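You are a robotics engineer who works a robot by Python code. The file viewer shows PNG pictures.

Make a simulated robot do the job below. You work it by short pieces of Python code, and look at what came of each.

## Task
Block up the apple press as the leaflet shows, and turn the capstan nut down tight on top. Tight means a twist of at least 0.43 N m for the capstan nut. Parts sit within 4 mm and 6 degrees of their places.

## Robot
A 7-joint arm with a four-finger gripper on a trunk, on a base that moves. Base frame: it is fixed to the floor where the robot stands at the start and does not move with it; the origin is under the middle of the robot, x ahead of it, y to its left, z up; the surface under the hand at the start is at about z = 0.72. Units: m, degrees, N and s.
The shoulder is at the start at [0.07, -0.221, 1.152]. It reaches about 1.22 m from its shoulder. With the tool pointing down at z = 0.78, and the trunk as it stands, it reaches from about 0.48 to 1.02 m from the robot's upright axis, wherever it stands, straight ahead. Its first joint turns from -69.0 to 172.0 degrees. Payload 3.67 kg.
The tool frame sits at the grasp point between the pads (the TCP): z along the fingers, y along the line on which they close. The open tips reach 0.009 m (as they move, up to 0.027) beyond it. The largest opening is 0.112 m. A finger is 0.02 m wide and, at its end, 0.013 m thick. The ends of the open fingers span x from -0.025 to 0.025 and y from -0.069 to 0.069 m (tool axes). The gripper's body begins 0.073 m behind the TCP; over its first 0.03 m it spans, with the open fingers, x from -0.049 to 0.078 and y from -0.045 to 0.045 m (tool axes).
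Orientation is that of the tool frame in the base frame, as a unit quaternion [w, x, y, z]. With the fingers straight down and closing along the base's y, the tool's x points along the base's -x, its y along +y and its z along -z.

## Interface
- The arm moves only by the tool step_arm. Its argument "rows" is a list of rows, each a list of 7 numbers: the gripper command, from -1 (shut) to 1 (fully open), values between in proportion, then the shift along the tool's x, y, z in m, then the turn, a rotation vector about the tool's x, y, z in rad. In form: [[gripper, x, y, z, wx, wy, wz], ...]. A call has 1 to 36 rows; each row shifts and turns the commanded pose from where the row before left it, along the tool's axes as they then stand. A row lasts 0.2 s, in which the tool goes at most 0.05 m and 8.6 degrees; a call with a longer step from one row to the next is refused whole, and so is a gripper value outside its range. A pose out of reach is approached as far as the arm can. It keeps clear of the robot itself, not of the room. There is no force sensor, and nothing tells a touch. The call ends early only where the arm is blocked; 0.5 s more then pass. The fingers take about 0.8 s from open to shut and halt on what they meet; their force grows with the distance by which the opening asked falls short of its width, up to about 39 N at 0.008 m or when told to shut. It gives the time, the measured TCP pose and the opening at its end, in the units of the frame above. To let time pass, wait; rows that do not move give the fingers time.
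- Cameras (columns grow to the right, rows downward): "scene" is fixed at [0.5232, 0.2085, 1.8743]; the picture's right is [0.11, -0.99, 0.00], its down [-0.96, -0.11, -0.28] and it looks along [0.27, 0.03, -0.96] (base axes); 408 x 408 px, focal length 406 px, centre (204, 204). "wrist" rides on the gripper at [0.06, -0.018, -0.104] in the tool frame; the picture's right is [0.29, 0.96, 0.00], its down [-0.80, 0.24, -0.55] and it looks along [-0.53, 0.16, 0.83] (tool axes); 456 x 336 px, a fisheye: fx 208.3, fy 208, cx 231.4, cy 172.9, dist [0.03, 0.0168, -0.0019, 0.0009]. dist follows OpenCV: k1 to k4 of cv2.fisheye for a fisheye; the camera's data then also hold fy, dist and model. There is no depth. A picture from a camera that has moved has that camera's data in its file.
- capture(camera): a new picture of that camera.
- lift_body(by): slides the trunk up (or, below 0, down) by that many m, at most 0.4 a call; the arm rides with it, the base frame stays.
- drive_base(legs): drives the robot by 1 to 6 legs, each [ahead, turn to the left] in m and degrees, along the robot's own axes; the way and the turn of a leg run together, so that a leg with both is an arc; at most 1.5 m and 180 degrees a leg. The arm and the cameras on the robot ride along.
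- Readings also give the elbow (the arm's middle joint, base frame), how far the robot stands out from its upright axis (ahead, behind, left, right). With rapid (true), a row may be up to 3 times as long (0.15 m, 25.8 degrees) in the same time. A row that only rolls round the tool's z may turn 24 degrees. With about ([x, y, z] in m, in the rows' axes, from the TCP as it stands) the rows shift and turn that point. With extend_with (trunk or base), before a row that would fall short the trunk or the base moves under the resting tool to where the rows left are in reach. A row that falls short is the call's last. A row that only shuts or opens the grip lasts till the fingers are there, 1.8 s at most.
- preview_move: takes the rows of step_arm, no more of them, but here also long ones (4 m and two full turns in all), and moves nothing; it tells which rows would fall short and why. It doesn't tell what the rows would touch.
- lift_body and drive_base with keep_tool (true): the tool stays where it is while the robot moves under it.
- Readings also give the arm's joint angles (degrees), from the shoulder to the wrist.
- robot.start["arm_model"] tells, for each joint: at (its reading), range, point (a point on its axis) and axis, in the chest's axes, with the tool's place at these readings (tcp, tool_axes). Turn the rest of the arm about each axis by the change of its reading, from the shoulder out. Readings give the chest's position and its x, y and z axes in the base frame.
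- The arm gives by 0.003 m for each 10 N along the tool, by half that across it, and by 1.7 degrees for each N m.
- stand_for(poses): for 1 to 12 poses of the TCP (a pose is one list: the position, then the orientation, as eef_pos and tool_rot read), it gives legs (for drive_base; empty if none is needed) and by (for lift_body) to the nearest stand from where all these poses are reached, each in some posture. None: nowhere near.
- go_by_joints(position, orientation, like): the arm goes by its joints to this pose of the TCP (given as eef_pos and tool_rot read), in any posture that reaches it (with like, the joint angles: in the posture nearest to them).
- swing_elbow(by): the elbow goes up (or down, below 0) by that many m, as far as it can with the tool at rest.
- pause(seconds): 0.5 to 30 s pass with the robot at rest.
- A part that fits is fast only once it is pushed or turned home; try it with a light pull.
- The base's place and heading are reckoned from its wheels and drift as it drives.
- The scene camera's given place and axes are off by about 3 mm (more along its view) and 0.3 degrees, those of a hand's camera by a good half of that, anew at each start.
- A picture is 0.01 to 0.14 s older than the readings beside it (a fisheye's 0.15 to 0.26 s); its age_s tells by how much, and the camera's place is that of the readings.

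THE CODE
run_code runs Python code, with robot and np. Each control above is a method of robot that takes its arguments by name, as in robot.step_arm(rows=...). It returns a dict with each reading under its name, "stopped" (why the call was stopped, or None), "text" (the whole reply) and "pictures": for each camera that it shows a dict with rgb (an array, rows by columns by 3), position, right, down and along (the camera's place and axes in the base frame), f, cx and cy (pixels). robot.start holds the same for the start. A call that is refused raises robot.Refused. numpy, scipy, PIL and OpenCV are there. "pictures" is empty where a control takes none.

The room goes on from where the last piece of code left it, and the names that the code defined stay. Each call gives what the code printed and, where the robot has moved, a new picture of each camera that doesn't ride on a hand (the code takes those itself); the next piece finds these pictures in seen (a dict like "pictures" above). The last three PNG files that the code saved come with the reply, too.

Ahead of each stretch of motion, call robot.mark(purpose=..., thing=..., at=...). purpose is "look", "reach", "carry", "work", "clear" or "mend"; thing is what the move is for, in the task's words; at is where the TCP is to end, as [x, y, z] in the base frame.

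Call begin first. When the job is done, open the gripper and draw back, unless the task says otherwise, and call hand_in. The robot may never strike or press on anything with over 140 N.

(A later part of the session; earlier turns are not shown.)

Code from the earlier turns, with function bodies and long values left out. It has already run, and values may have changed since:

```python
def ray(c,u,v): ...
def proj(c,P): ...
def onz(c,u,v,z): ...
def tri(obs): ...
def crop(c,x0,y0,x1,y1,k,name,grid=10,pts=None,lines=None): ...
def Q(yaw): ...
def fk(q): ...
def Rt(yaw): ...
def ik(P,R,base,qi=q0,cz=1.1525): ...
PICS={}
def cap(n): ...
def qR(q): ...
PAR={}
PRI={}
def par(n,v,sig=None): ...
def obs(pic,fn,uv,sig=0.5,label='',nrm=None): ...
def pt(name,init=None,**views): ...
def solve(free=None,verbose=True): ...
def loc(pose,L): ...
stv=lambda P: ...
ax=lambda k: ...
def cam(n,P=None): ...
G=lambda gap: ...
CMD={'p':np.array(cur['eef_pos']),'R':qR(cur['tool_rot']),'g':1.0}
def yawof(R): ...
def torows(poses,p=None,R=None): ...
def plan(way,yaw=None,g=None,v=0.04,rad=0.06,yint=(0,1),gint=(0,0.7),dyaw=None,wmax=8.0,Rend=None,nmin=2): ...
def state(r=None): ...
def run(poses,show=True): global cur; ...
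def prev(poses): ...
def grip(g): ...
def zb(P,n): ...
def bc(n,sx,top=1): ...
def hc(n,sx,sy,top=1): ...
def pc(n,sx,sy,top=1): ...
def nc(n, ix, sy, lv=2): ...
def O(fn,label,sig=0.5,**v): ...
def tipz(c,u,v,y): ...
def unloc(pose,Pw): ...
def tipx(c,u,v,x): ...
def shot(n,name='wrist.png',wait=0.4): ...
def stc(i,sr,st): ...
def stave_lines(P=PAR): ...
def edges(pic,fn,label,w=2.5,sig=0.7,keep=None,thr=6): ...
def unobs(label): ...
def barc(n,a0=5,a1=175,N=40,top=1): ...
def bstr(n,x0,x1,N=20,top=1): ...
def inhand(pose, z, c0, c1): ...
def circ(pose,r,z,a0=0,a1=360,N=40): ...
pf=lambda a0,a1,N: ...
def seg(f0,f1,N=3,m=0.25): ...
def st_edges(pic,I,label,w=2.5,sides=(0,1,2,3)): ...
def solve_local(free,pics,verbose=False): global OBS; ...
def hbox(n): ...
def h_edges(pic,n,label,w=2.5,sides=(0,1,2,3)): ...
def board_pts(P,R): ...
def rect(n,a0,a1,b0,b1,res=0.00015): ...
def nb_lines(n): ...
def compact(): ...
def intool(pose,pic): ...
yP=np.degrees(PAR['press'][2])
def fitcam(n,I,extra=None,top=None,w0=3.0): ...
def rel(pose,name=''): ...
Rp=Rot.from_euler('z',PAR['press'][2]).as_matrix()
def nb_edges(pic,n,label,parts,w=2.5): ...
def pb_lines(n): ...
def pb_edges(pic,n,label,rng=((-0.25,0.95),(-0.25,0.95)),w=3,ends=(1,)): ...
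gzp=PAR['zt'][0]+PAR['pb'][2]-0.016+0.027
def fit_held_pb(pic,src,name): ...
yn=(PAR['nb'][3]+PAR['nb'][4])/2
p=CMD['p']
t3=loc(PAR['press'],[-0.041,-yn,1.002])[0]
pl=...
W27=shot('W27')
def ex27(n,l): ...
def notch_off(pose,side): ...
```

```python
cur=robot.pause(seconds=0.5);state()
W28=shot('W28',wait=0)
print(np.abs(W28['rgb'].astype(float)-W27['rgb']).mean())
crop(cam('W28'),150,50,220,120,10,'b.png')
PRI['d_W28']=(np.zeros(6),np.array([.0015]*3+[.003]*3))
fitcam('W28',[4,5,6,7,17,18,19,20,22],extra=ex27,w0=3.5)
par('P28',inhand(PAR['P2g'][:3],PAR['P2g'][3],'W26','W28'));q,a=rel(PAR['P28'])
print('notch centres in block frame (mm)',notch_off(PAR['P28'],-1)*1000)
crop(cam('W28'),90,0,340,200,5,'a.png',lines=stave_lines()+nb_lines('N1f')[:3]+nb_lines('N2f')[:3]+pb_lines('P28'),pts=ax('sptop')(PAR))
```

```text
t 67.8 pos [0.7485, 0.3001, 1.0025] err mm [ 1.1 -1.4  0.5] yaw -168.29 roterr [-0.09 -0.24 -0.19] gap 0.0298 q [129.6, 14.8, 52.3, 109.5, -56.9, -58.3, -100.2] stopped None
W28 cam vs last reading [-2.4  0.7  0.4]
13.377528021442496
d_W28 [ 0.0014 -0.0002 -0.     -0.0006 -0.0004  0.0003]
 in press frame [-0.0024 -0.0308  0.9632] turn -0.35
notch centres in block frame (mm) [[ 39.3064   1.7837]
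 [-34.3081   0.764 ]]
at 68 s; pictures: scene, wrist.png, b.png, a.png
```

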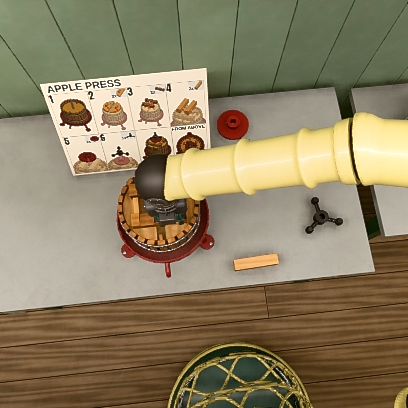

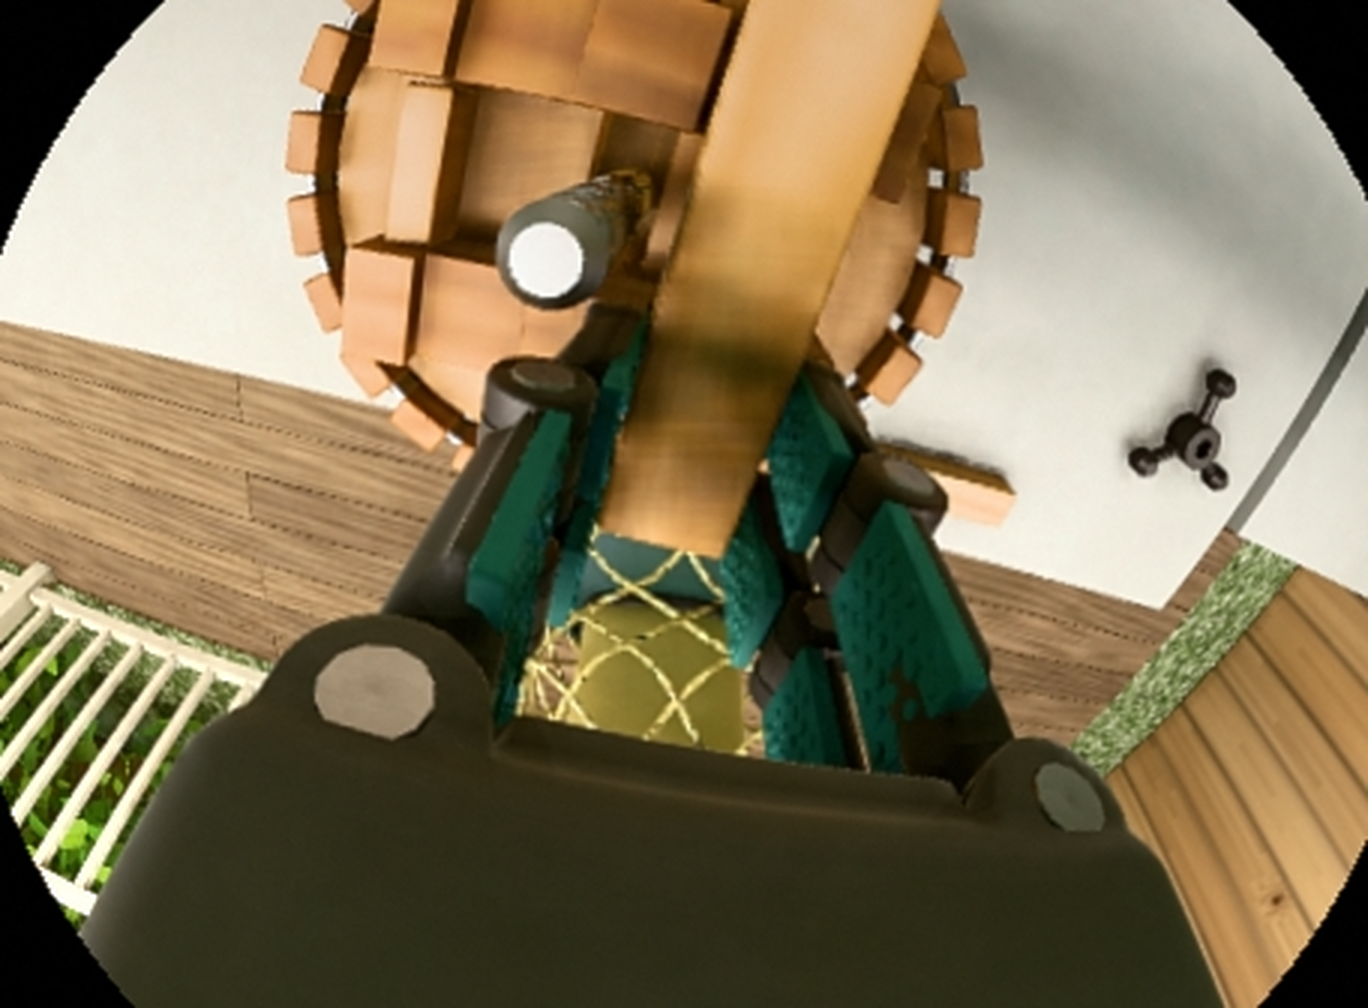

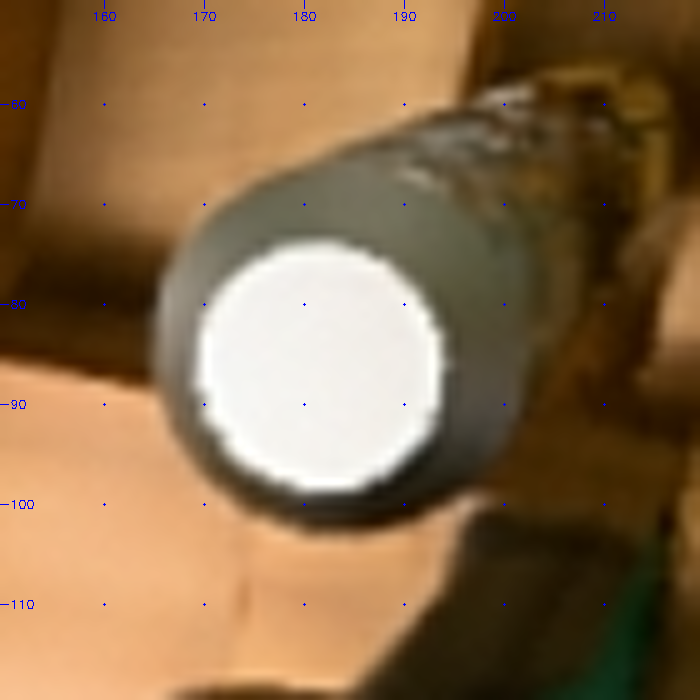

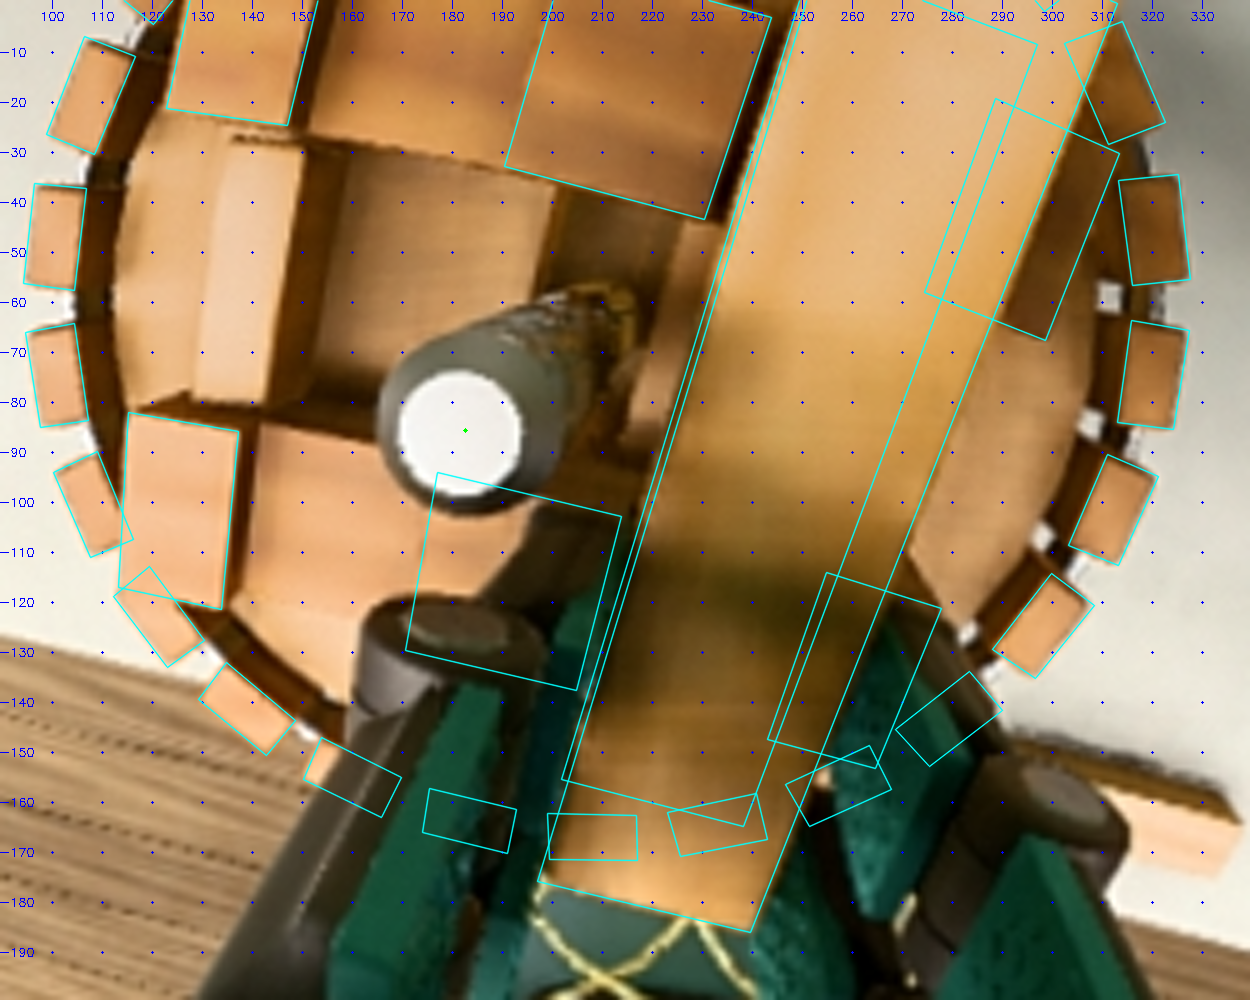

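```python
def look(n,name='wrist.png'):
    global cur
    cur=robot.pause(seconds=0.5);return shot(n,name,wait=0)
p=CMD['p'];sh=Rp@[0.0018,0.0007,0]
run(plan([p+sh+[0,0,-0.003],p+sh+[0,0,-0.012]],v=0.005,rad=0.001,dyaw=0.75,yint=(0,0.25)))
W29=look('W29')
fitcam('W29',[4,5,6,7,17,18,19,20],extra=ex27,w0=3.5)
par('P29',inhand(PAR['P2g'][:3],PAR['P2g'][3],'W26','W29'));q,a=rel(PAR['P29'])
print('notch centres in block frame (mm)',notch_off(PAR['P29'],-1)*1000)
crop(cam('W29'),90,0,340,200,5,'a.png',lines=stave_lines()+nb_lines('N1f')[:3]+nb_lines('N2f')[:3]+pb_lines('P29'),pts=ax('sptop')(PAR))
```

```text
t 69.1 pos [0.749, 0.3014, 0.9905] err mm [-0.  -1.1  0.5] yaw -167.48 roterr [-0.09 -0.24 -0.13] gap 0.0298 q [128.4, 14.6, 52.2, 109.3, -57.9, -57.8, -100.5] stopped None
W29 cam vs last reading [0.5 1.1 0.2]
d_W29 [-0.0005 -0.0003 -0.     -0.0033 -0.0001  0.0008]
 in press frame [-0.0007 -0.0289  0.9506] turn 0.48
notch centres in block frame (mm) [[ 37.6637  -0.7143]
 [-35.9579  -0.661 ]]
at 70 s; pictures: scene, wrist.png, a.png
```

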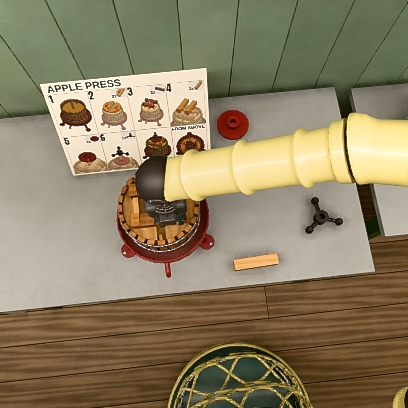

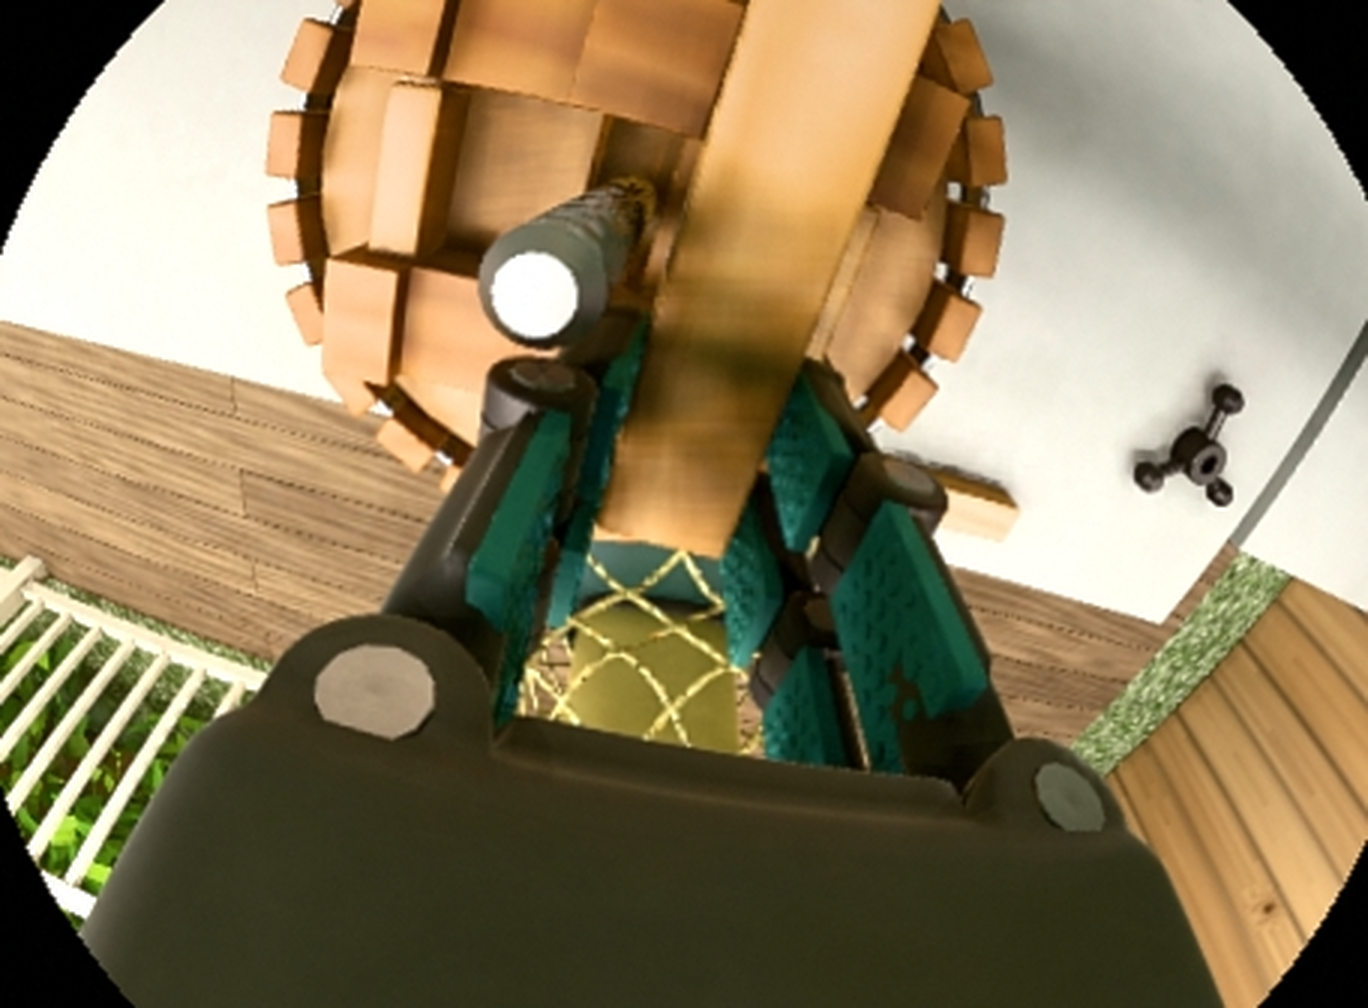

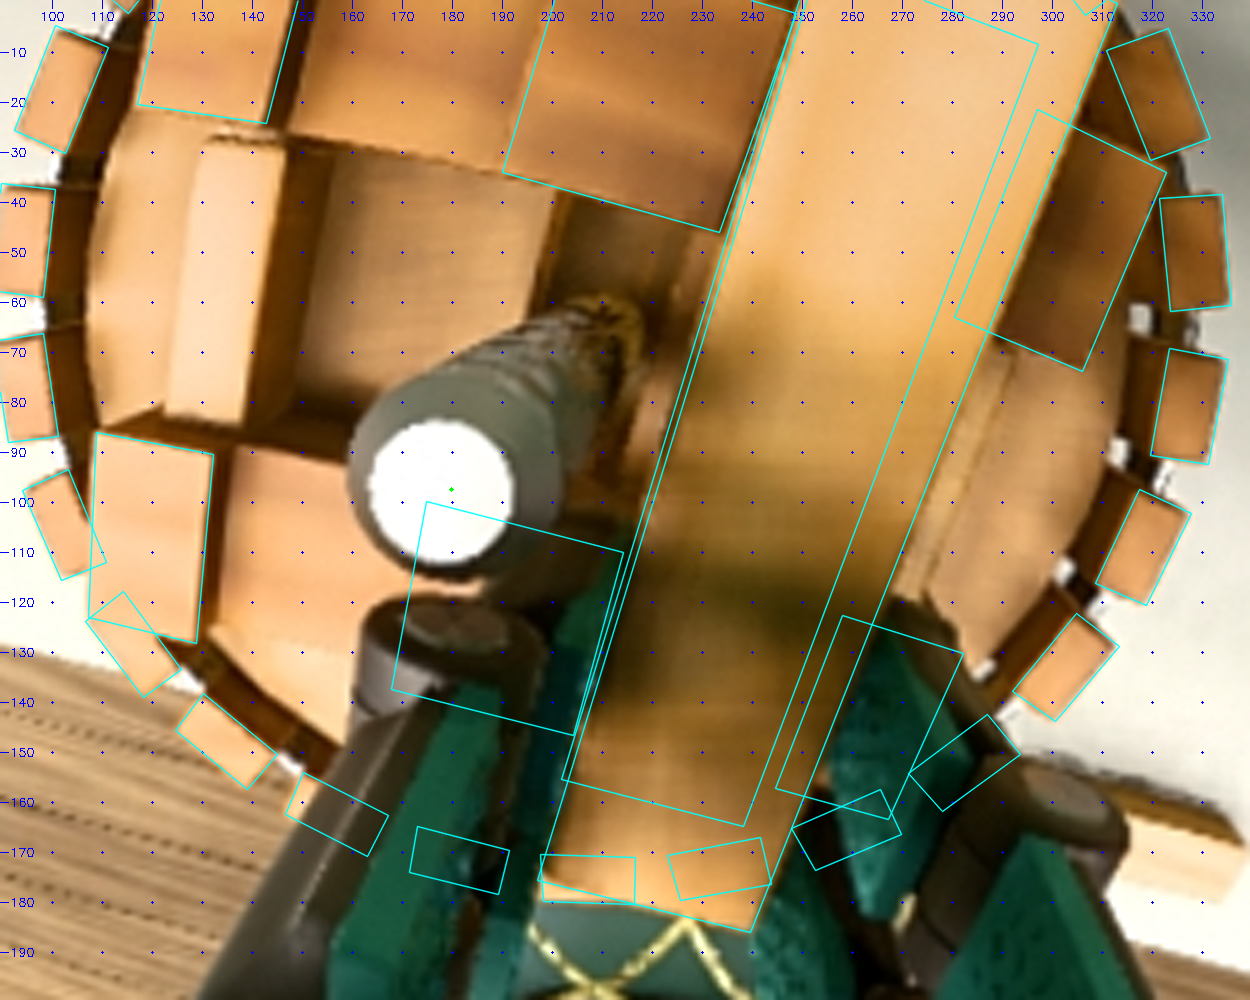

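```python
run(plan([CMD['p']+Rp@[0.0003,-0.0004,-0.0037]],v=0.004,nmin=1))
robot.mark(purpose='clear',thing='plain block',at=[0.745,0.30,1.05])
grip(G(0.040))
W30=look('W30','a.png')
fitcam('W30',[4,5,6,7,17,18,19,20],extra=ex27,w0=3.5)
par('P2f',inhand(PAR['P2g'][:3],PAR['P2g'][3],'W26','W30'));PRI['P2f']=(np.array([*PAR['P2f'][:3],0.9478]),np.array([.003,.003,.03,.002]))
for it in range(2):
    unobs('e30');pb_edges('W30','P2f','e30',((-0.15,0.7),(-0.15,0.7)),w=3,ends=(-1,));solve_local(['P2f'],['W30'])
rel(PAR['P2f'],'P2 final')
gP=loc(PAR['P1'],[0.042,0,0.82])[0];yg=np.degrees(PAR['P1'][2])
robot.mark(purpose='reach',thing='second plain block',at=[float(gP[0]),float(gP[1]),0.76])
p=CMD['p']
pl=plan([p+Rp@[-0.008,0,0.075],[0.70,0.14,1.03],gP+[0,0,0.10],gP],yaw=yg,rad=0.04,g=G(0.048),gint=(0.3,0.8),yint=(0.17,0.97))
for P,R,g in pl: print(unloc(PAR['press'],P)[0],round(yawof(R)))
prev(pl)
```

```text
t 70.1 pos [0.7497, 0.3013, 0.9873] err mm [ 0.3 -0.9  1. ] yaw -167.60 roterr [-0.08 -0.35 -0.24] gap 0.0298 q [128.4, 14.5, 51.9, 109.4, -58.2, -57.4, -100.2] stopped None
t 70.6 pos [0.7497, 0.3012, 0.9871] err mm [ 0.3 -1.   0.8] yaw -167.48 roterr [-0.08 -0.35 -0.13] gap 0.0403 q [128.4, 14.5, 51.9, 109.4, -58.2, -57.4, -100.3] stopped None
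W30 cam vs last reading [ 0.8  0.7 -0.4]
d_W30 [-0.0007  0.0003  0.0005 -0.0032 -0.0006  0.0019]
P2 final in press frame [-0.0011 -0.0295  0.9472] turn 1.01
[-0.0402 -0.0295  0.9984] -167
[-0.0428 -0.0296  1.0226] -167
[-0.0504 -0.0387  1.0496] -167
[-0.0642 -0.0644  1.0539] -173
[-0.0775 -0.0912  1.0483] 179
[-0.0908 -0.118   1.0427] 171
[-0.1041 -0.1448  1.0369] 163
[-0.1169 -0.1691  1.0244] 156
[-0.1261 -0.1839  0.9999] 148
[-0.1319 -0.1906  0.9708] 140
[-0.137  -0.1964  0.9413] 132
[-0.1403 -0.2001  0.9113] 125
[-0.1414 -0.2013  0.8809] 117
[-0.1415 -0.2013  0.8505] 109
[-0.1415 -0.2013  0.8302] 105
[-0.1415 -0.2013  0.82  ] 105
16 rows; every row is in reach
at 71 s; pictures: scene, a.png
```

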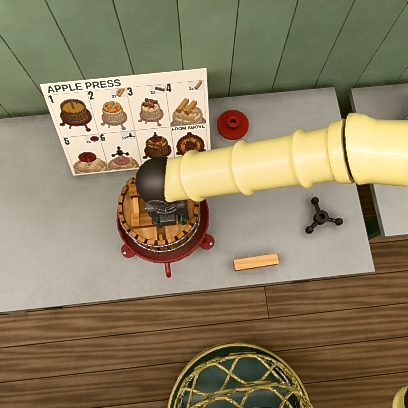

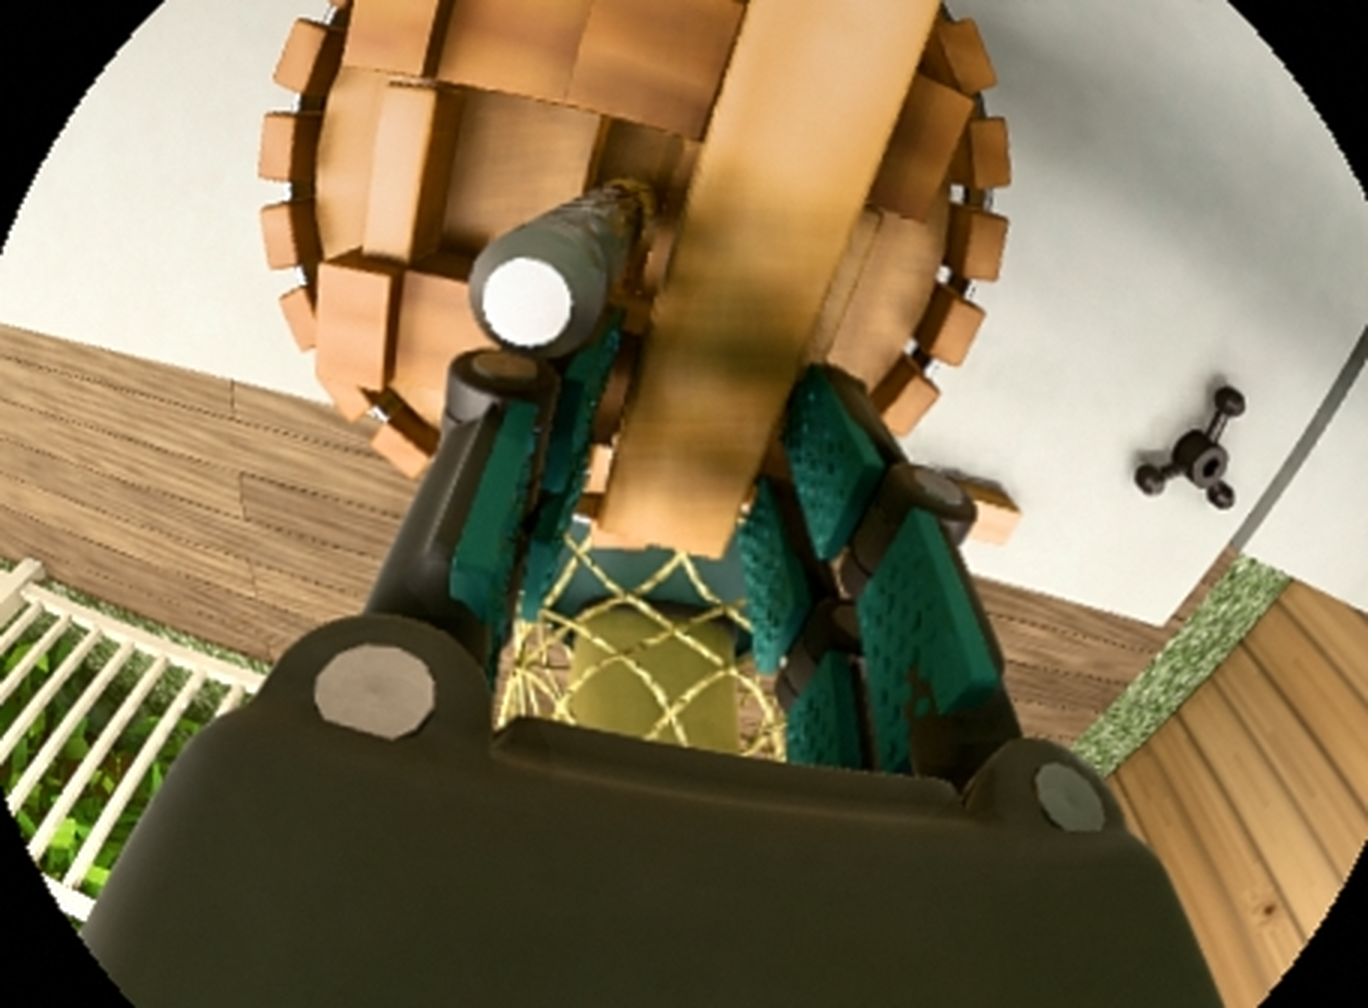

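```python
run(pl)
W31=look('W31')
for it in range(3):
    unobs('e31');n_=[edges('W31',seg(pc('P1',a,sy),pc('P1',b,sy),10,0),'e31',w=4-it) for a,b,sy in[(-.9,.95,1),(-.9,.95,-1)]]+[edges('W31',seg(pc('P1',1,-1),pc('P1',1,1),4),'e31',w=4-it)];solve_local(['P1'],['W31'])
print(n_,PAR['P1'])
crop(cam('W31'),170,0,330,180,6,'a.png',lines=pb_lines('P1'))
```

```text
t 74.8 pos [0.6854, 0.1123, 0.8205] err mm [ 1.  -0.7  0.5] yaw 104.38 roterr [ 0.04 -0.32 -0.16] gap 0.0476 q [136.3, 0.8, 18.1, 131.9, -66.6, -14.3, -6.2] stopped None
W31 cam vs last reading [0.2 1.  1. ]
[10, 10, 4] [0.6933 0.0754 1.8244]
at 75 s; pictures: scene, wrist.png, a.png
```

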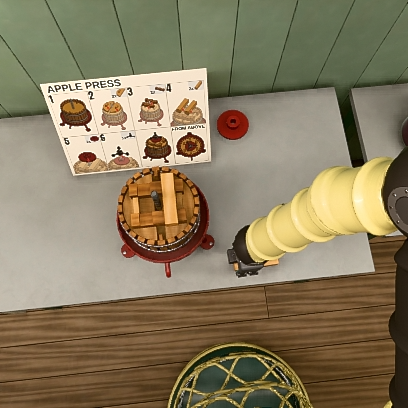

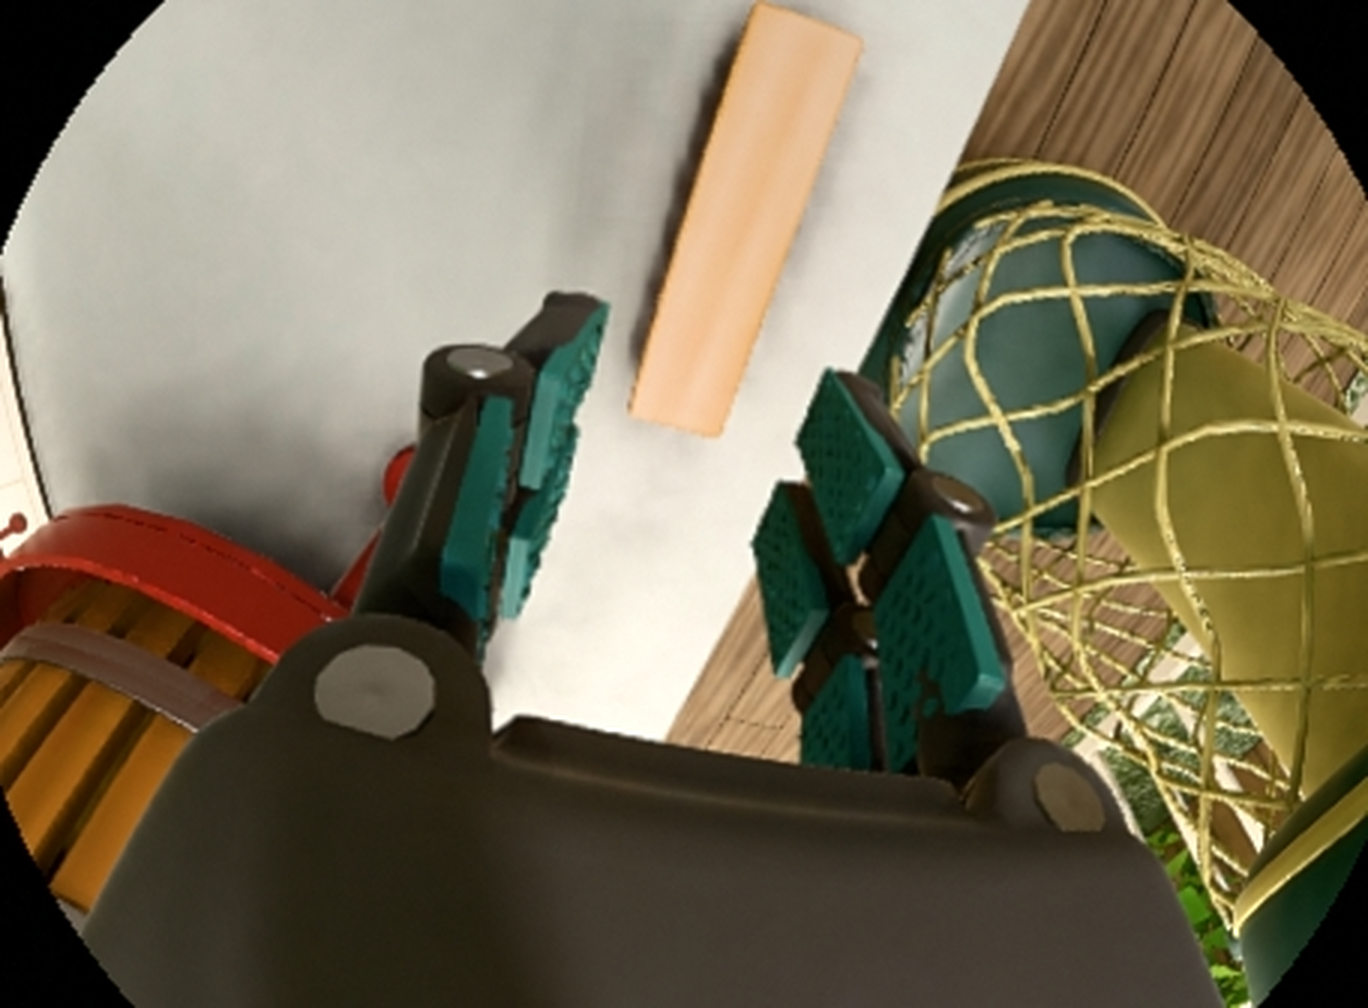

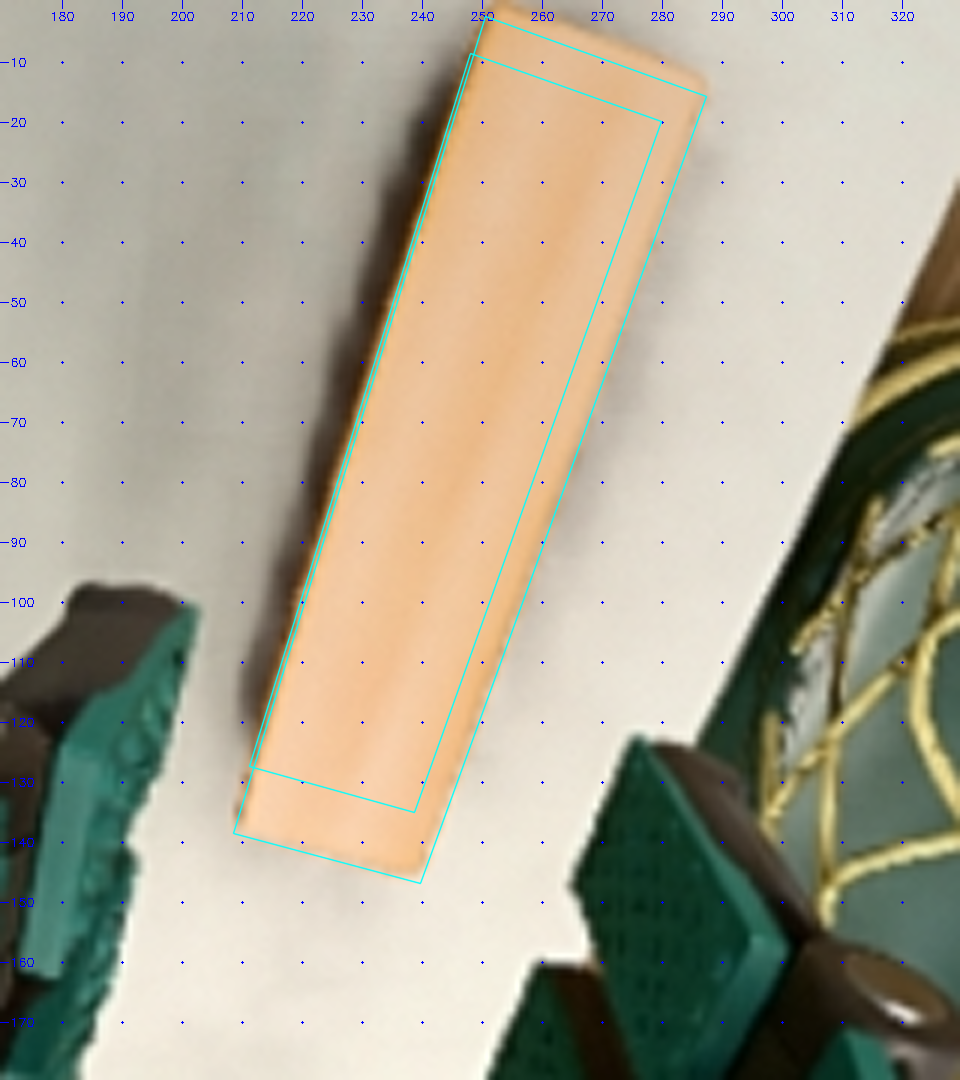

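```python
gP=loc(PAR['P1'],[0.040,0,gzp])[0]
run(plan([gP+[0,0,0.03],gP],yaw=np.degrees(PAR['P1'][2]),v=0.022,g=G(0.044)))
grip(-1)
W32=shot('W32','a.png',wait=0)
assert 0.024<cur['finger_gap']<0.033
par('P1r',[PAR['P1'][0],PAR['P1'][1],PAR['P1'][2]+np.pi])
par('P1g',[*PAR['P1r'],PAR['zt'][0]]);PRI['P1g']=(PAR['P1g'].copy(),np.array([.005,.005,.05,.0001]))
for it in range(3):
    unobs('e32');n_=pb_edges('W32','P1g','e32',((-0.15,0.75),(-0.15,0.75)),w=4-it,ends=(-1,));solve_local(['P1g'],['W32'])
ih=intool(PAR['P1g'],'W32');print(n_,PAR['P1g'],ih)
crop(cam('W32'),170,0,330,200,5,'b.png',lines=pb_lines('P1g'))
t4=loc(PAR['press'],[-ih[0][0],yn+0.0003,1.002])[0]
robot.mark(purpose='carry',thing='second plain block',at=[float(t4[0]),float(t4[1]),0.987])
p=CMD['p']
pl=plan([p+[0,0,0.14],loc(PAR['press'],[-0.10,-0.13,1.085])[0],t4+Rp@[-0.003,0.006,0.095],t4],yaw=yP+180.3,rad=0.04,v=0.036,yint=(0.1,0.72))
for P,R,g in pl:
    b=loc([P[0],P[1],np.radians(yawof(R))+np.pi],[[x,y,0] for x in np.linspace(-.02,.104,32) for y in(-.015,0,.015)])
    print(unloc(PAR['press'],P)[0],round(yawof(R)),'axis dist %.3f'%np.hypot(*(b[:,:2]-PAR['press'][:2]).T).min(),'bottom %.3f'%(P[2]-.04))
prev(pl)
```

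```text
t 76.4 pos [0.6849, 0.1145, 0.7592] err mm [ 1.6  0.3 -0.4] yaw 104.38 roterr [ 0.11 -0.23 -0.15] gap 0.0445 q [131.2, -10.9, 11.2, 129.6, -68.8, -1.5, -0.6] stopped None
t 77.2 pos [0.6848, 0.1143, 0.7597] err mm [1.5 0.1 0.1] yaw 104.38 roterr [-0.14 -0.18 -0.15] gap 0.0301 q [131.3, -10.7, 11.4, 129.6, -68.7, -2.0, -0.7] stopped None
W32 cam vs last reading [-0.5  0.8  1. ]
[10, 10, 4] [0.6939 0.0761 4.9603 0.7204] (array([0.0401, 0.0005, 0.0404]), np.float64(179.82533840492738))
[-0.1424 -0.1999  0.7725] 105 axis dist 0.220 bottom 0.732
[-0.1424 -0.1999  0.7983] 105 axis dist 0.220 bottom 0.758
[-0.1424 -0.1999  0.8306] 107 axis dist 0.221 bottom 0.791
[-0.1423 -0.1999  0.8629] 115 axis dist 0.221 bottom 0.823
[-0.1407 -0.1971  0.895 ] 123 axis dist 0.219 bottom 0.855
[-0.1361 -0.1896  0.926 ] 131 axis dist 0.212 bottom 0.886
[-0.1295 -0.1787  0.9557] 139 axis dist 0.201 bottom 0.916
[-0.1228 -0.1676  0.9853] 146 axis dist 0.190 bottom 0.945
[-0.116  -0.1565  1.0148] 154 axis dist 0.180 bottom 0.975
[-0.1093 -0.1453  1.0444] 162 axis dist 0.166 bottom 1.004
[-0.1013 -0.1298  1.0713] 170 axis dist 0.144 bottom 1.031
[-0.091  -0.1035  1.086 ] 177 axis dist 0.108 bottom 1.046
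[-0.0805 -0.0731  1.0891] -175 axis dist 0.067 bottom 1.049
[-0.0701 -0.0426  1.0913] -168 axis dist 0.027 bottom 1.051
[-0.0596 -0.0122  1.0935] -168 axis dist 0.003 bottom 1.054
[-0.0491  0.018   1.0917] -168 axis dist 0.003 bottom 1.052
[-0.0423  0.0335  1.0664] -168 axis dist 0.019 bottom 1.026
[-0.0411  0.0322  1.0342] -168 axis dist 0.017 bottom 0.994
[-0.0404  0.0308  1.0127] -168 axis dist 0.016 bottom 0.973
[-0.0401  0.0301  1.002 ] -168 axis dist 0.015 bottom 0.962
20 rows; every row is in reach
at 77 s; pictures: scene, a.png, b.png
```

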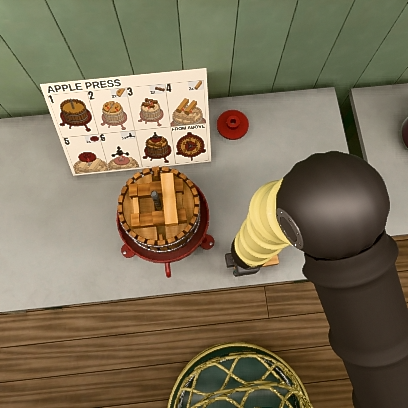

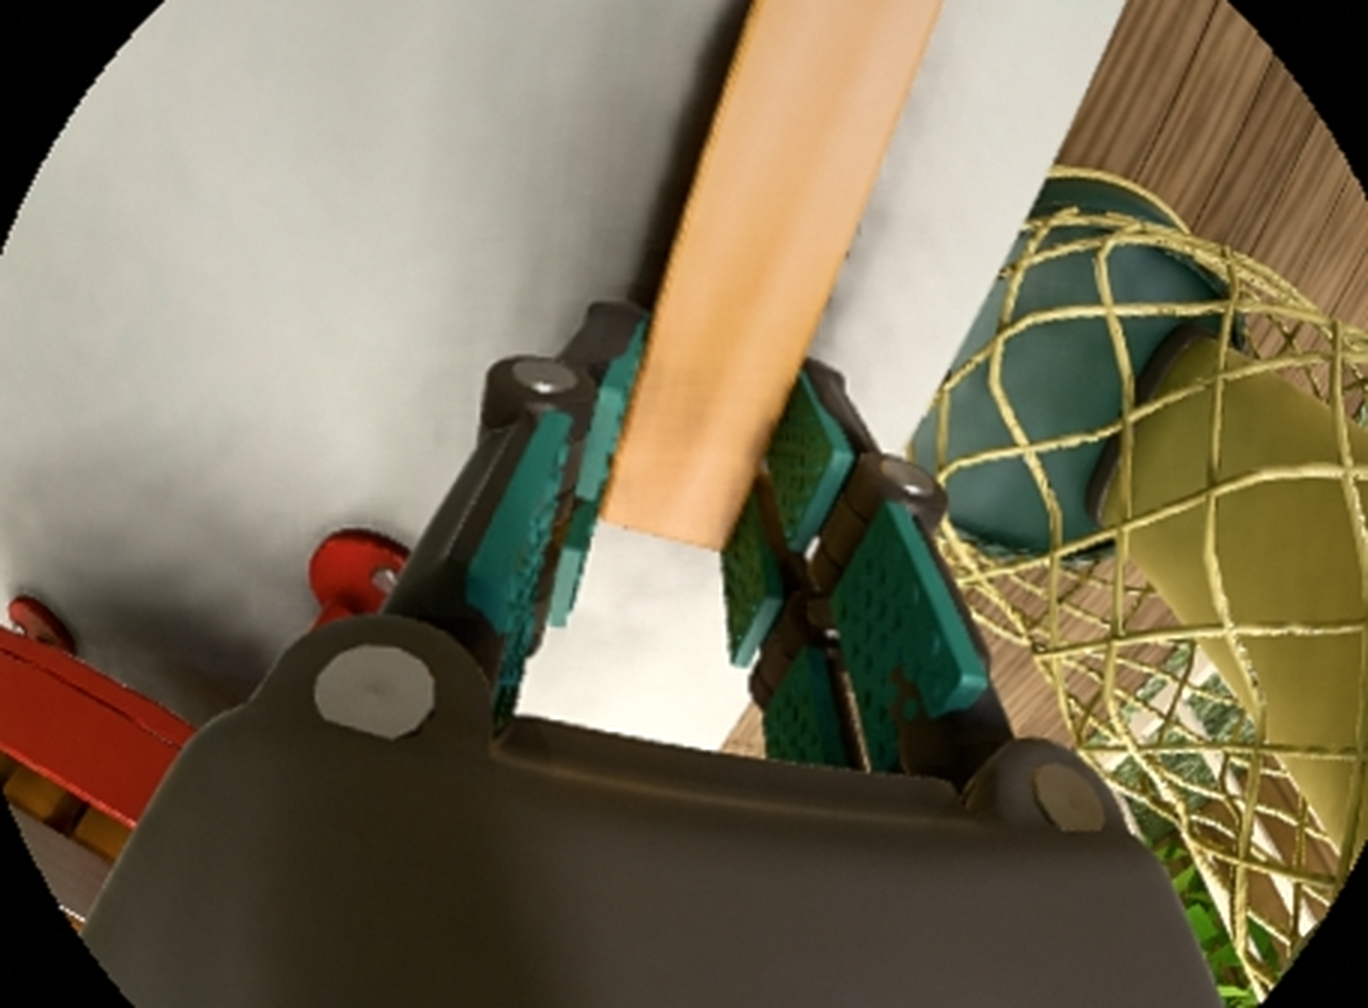

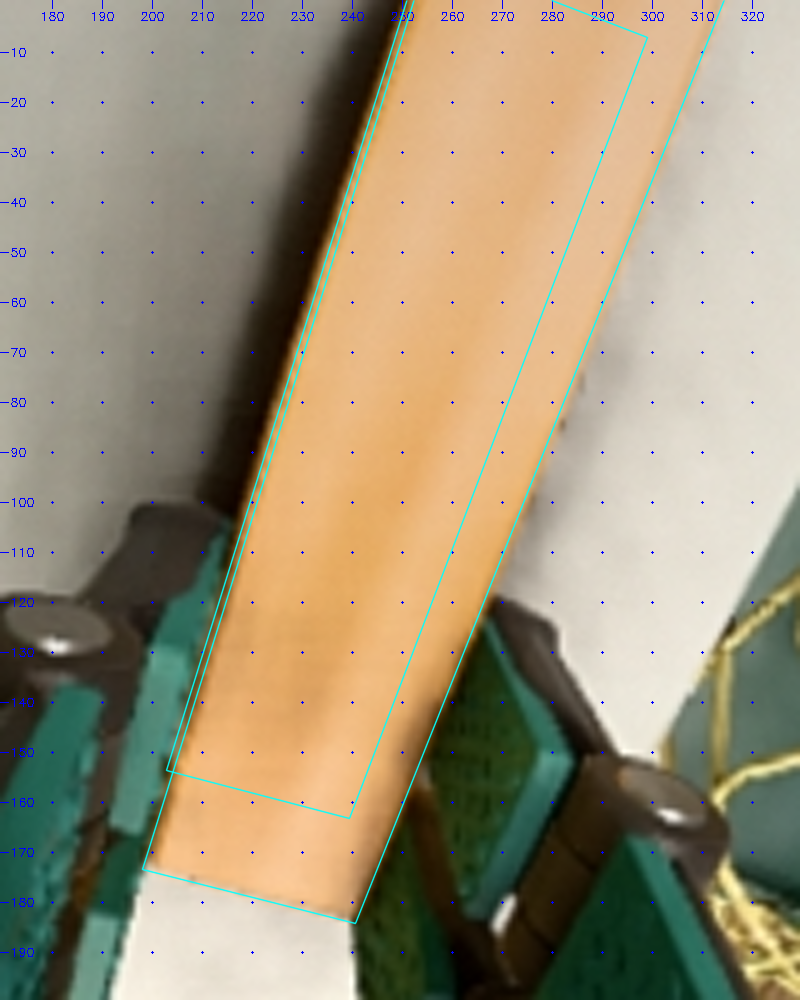

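```python
run(pl)
W33=look('W33')
crop(cam('W33'),150,0,420,230,4,'a.png',lines=stave_lines()+nb_lines('N1f')[:3]+nb_lines('N2f')[:3]+pb_lines('P2f')[:1],pts=ax('sptop')(PAR))
```

```text
t 81.7 pos [0.7354, 0.3583, 1.0017] err mm [-0.6 -2.1 -0.3] yaw -167.94 roterr [-0.23 -0.02 -0.13] gap 0.0301 q [127.2, 9.4, 55.2, 104.0, -55.4, -59.7, -99.2] stopped None
W33 cam vs last reading [ 0.1  2.2 -0.2]
at 82 s; pictures: scene, wrist.png, a.png
```

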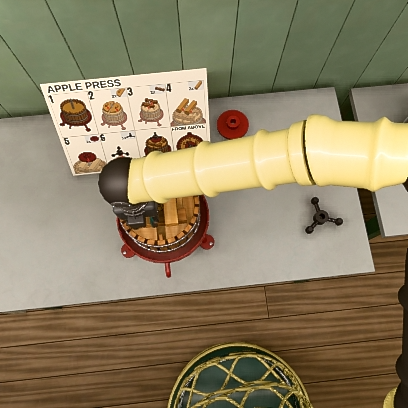

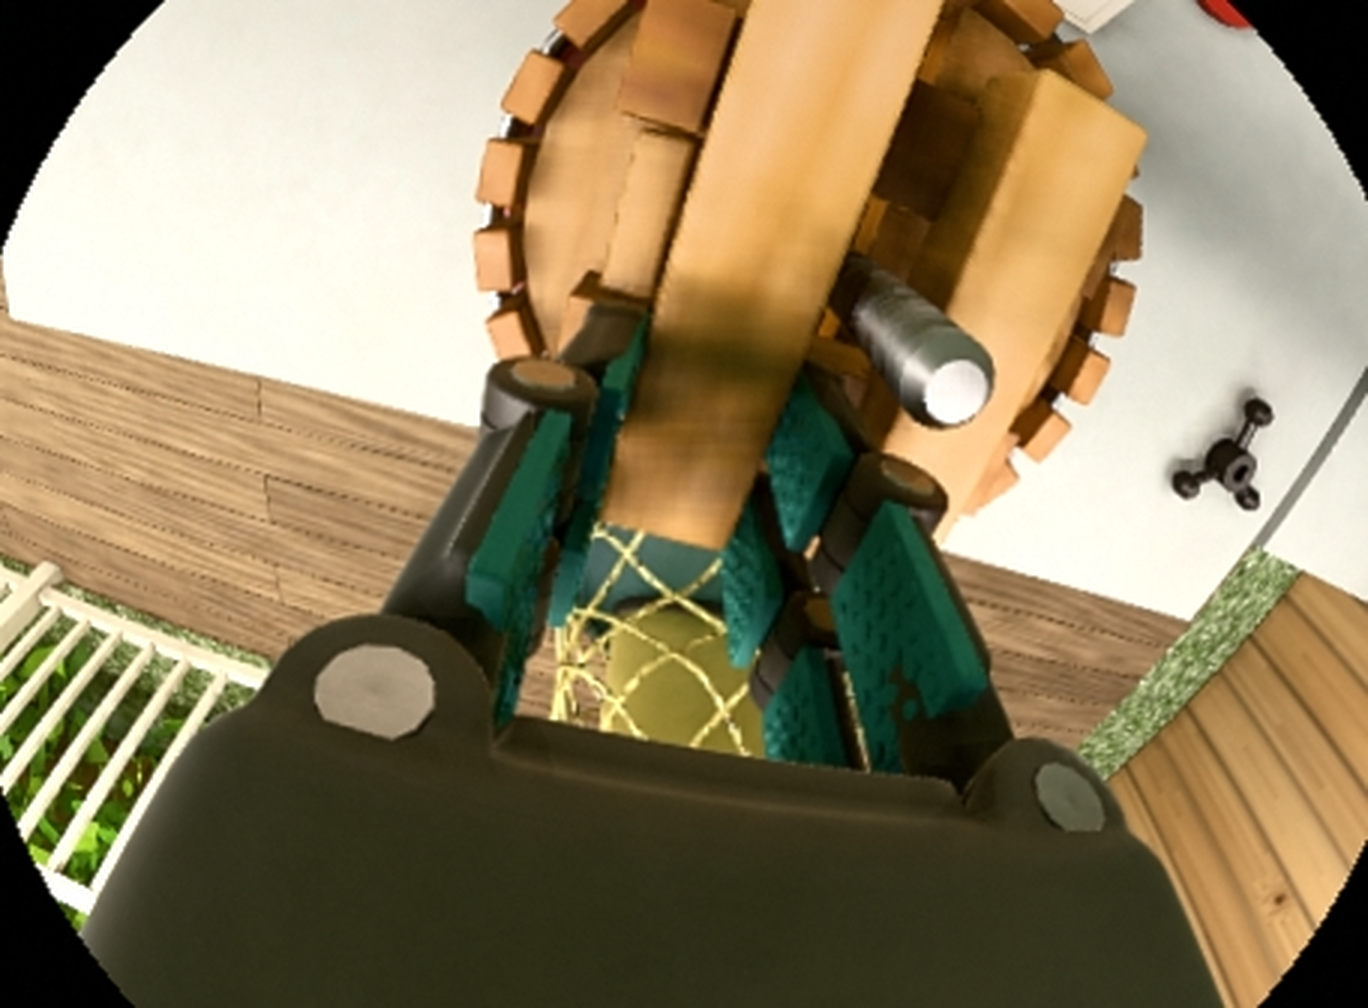

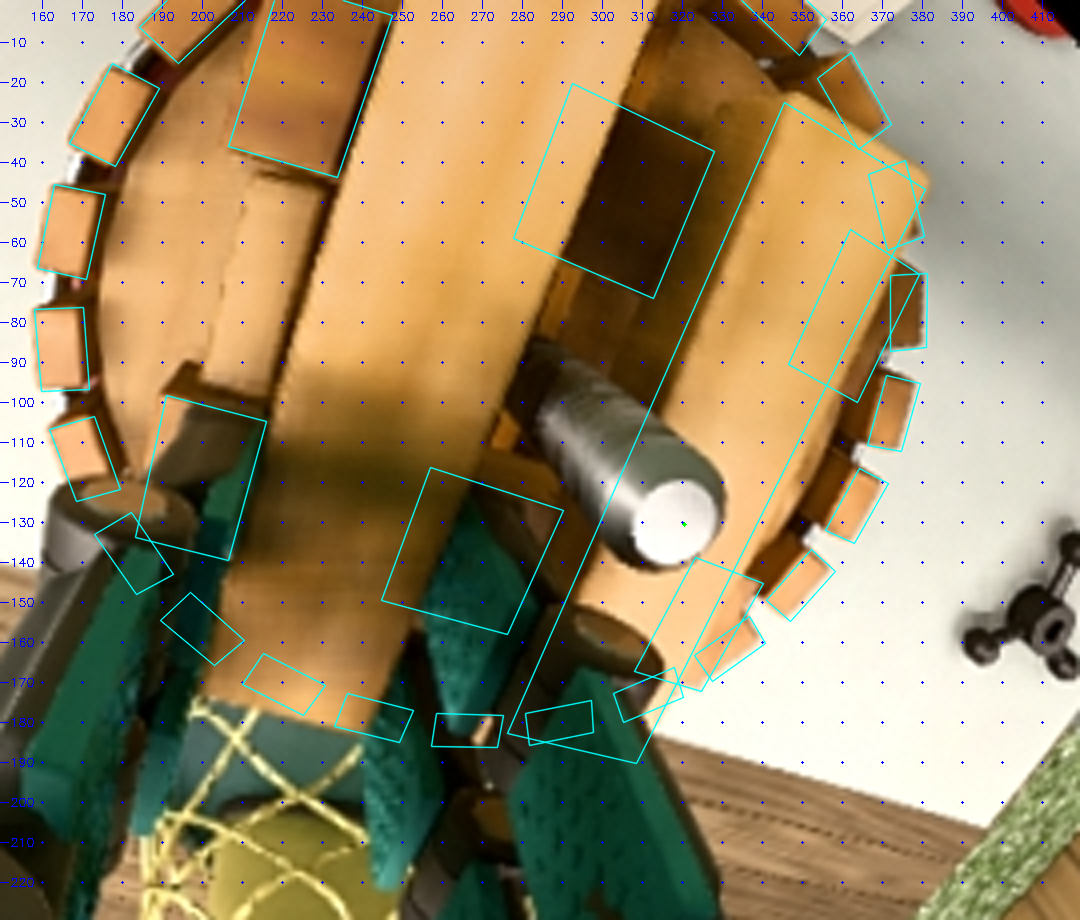

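```python
def ex33(n,l):
    nb_edges(n,'N1f',l,[((2,-1,2),(2,1,2)),((3,1,2),(2,1,2)),((3,1,2),(3,-1,2))],w=2)
fitcam('W33',[4,5,6,7,9,16,17,18,19,20],extra=ex33,top=(318,130))
P33=inhand(PAR['P1g'][:3],PAR['P1g'][3],'W32','W33');rel(P33,'rigid')
par('P33',P33);PRI['P33']=(P33.copy(),np.array([.005,.005,.05,.0001]))
for it in range(2):
    unobs('e33');pb_edges('W33','P33','e33',((-0.15,0.75),(-0.15,0.75)),w=2.5,ends=(-1,));solve_local(['P33'],['W33'])
q,a=rel(PAR['P33'],'fit');print(intool(PAR['P33'],'W33'))
print('notch centres in block frame (mm)',notch_off(PAR['P33'],1)*1000)
for n in('W28','W33'):
    g=PICS[n]['rgb'].astype(float).sum(2)
    for v in(8,60,90): 
        row=g[v];d=np.abs(np.diff(row));u0=int(250-0.31*v);u1=int(312-0.38*v)
        f=lambda a:(lambda w,x:(w*x).sum()/w.sum())(d[a-4:a+5]**2,np.arange(a-4,a+5)+.5)
        print(n,v,round(f(u0),1),round(f(u1),1))
crop(cam('W33'),150,0,400,200,5,'a.png',lines=stave_lines()+nb_lines('N1f')[:3]+nb_lines('N2f')[:3]+pb_lines('P33'),pts=ax('sptop')(PAR))
```

```text
d_W33 [ 0.0004 -0.0012  0.0002 -0.0001  0.0021 -0.001 ]
rigid in press frame [-0.0004  0.029   0.9615] turn -0.22
fit in press frame [-0.0001  0.0294  0.9615] turn -0.13
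(array([ 0.0405, -0.0002,  0.0405]), np.float64(539.7058811427722))
notch centres in block frame (mm) [[ 37.4436   1.1006]
 [-37.1522   0.3659]]
W28 8 246.8 310.1
W28 60 231.3 290.5
W28 90 221.5 278.8
W33 8 246.6 310.7
W33 60 230.3 290.9
W33 90 221.1 278.7
at 82 s; pictures: a.png
```

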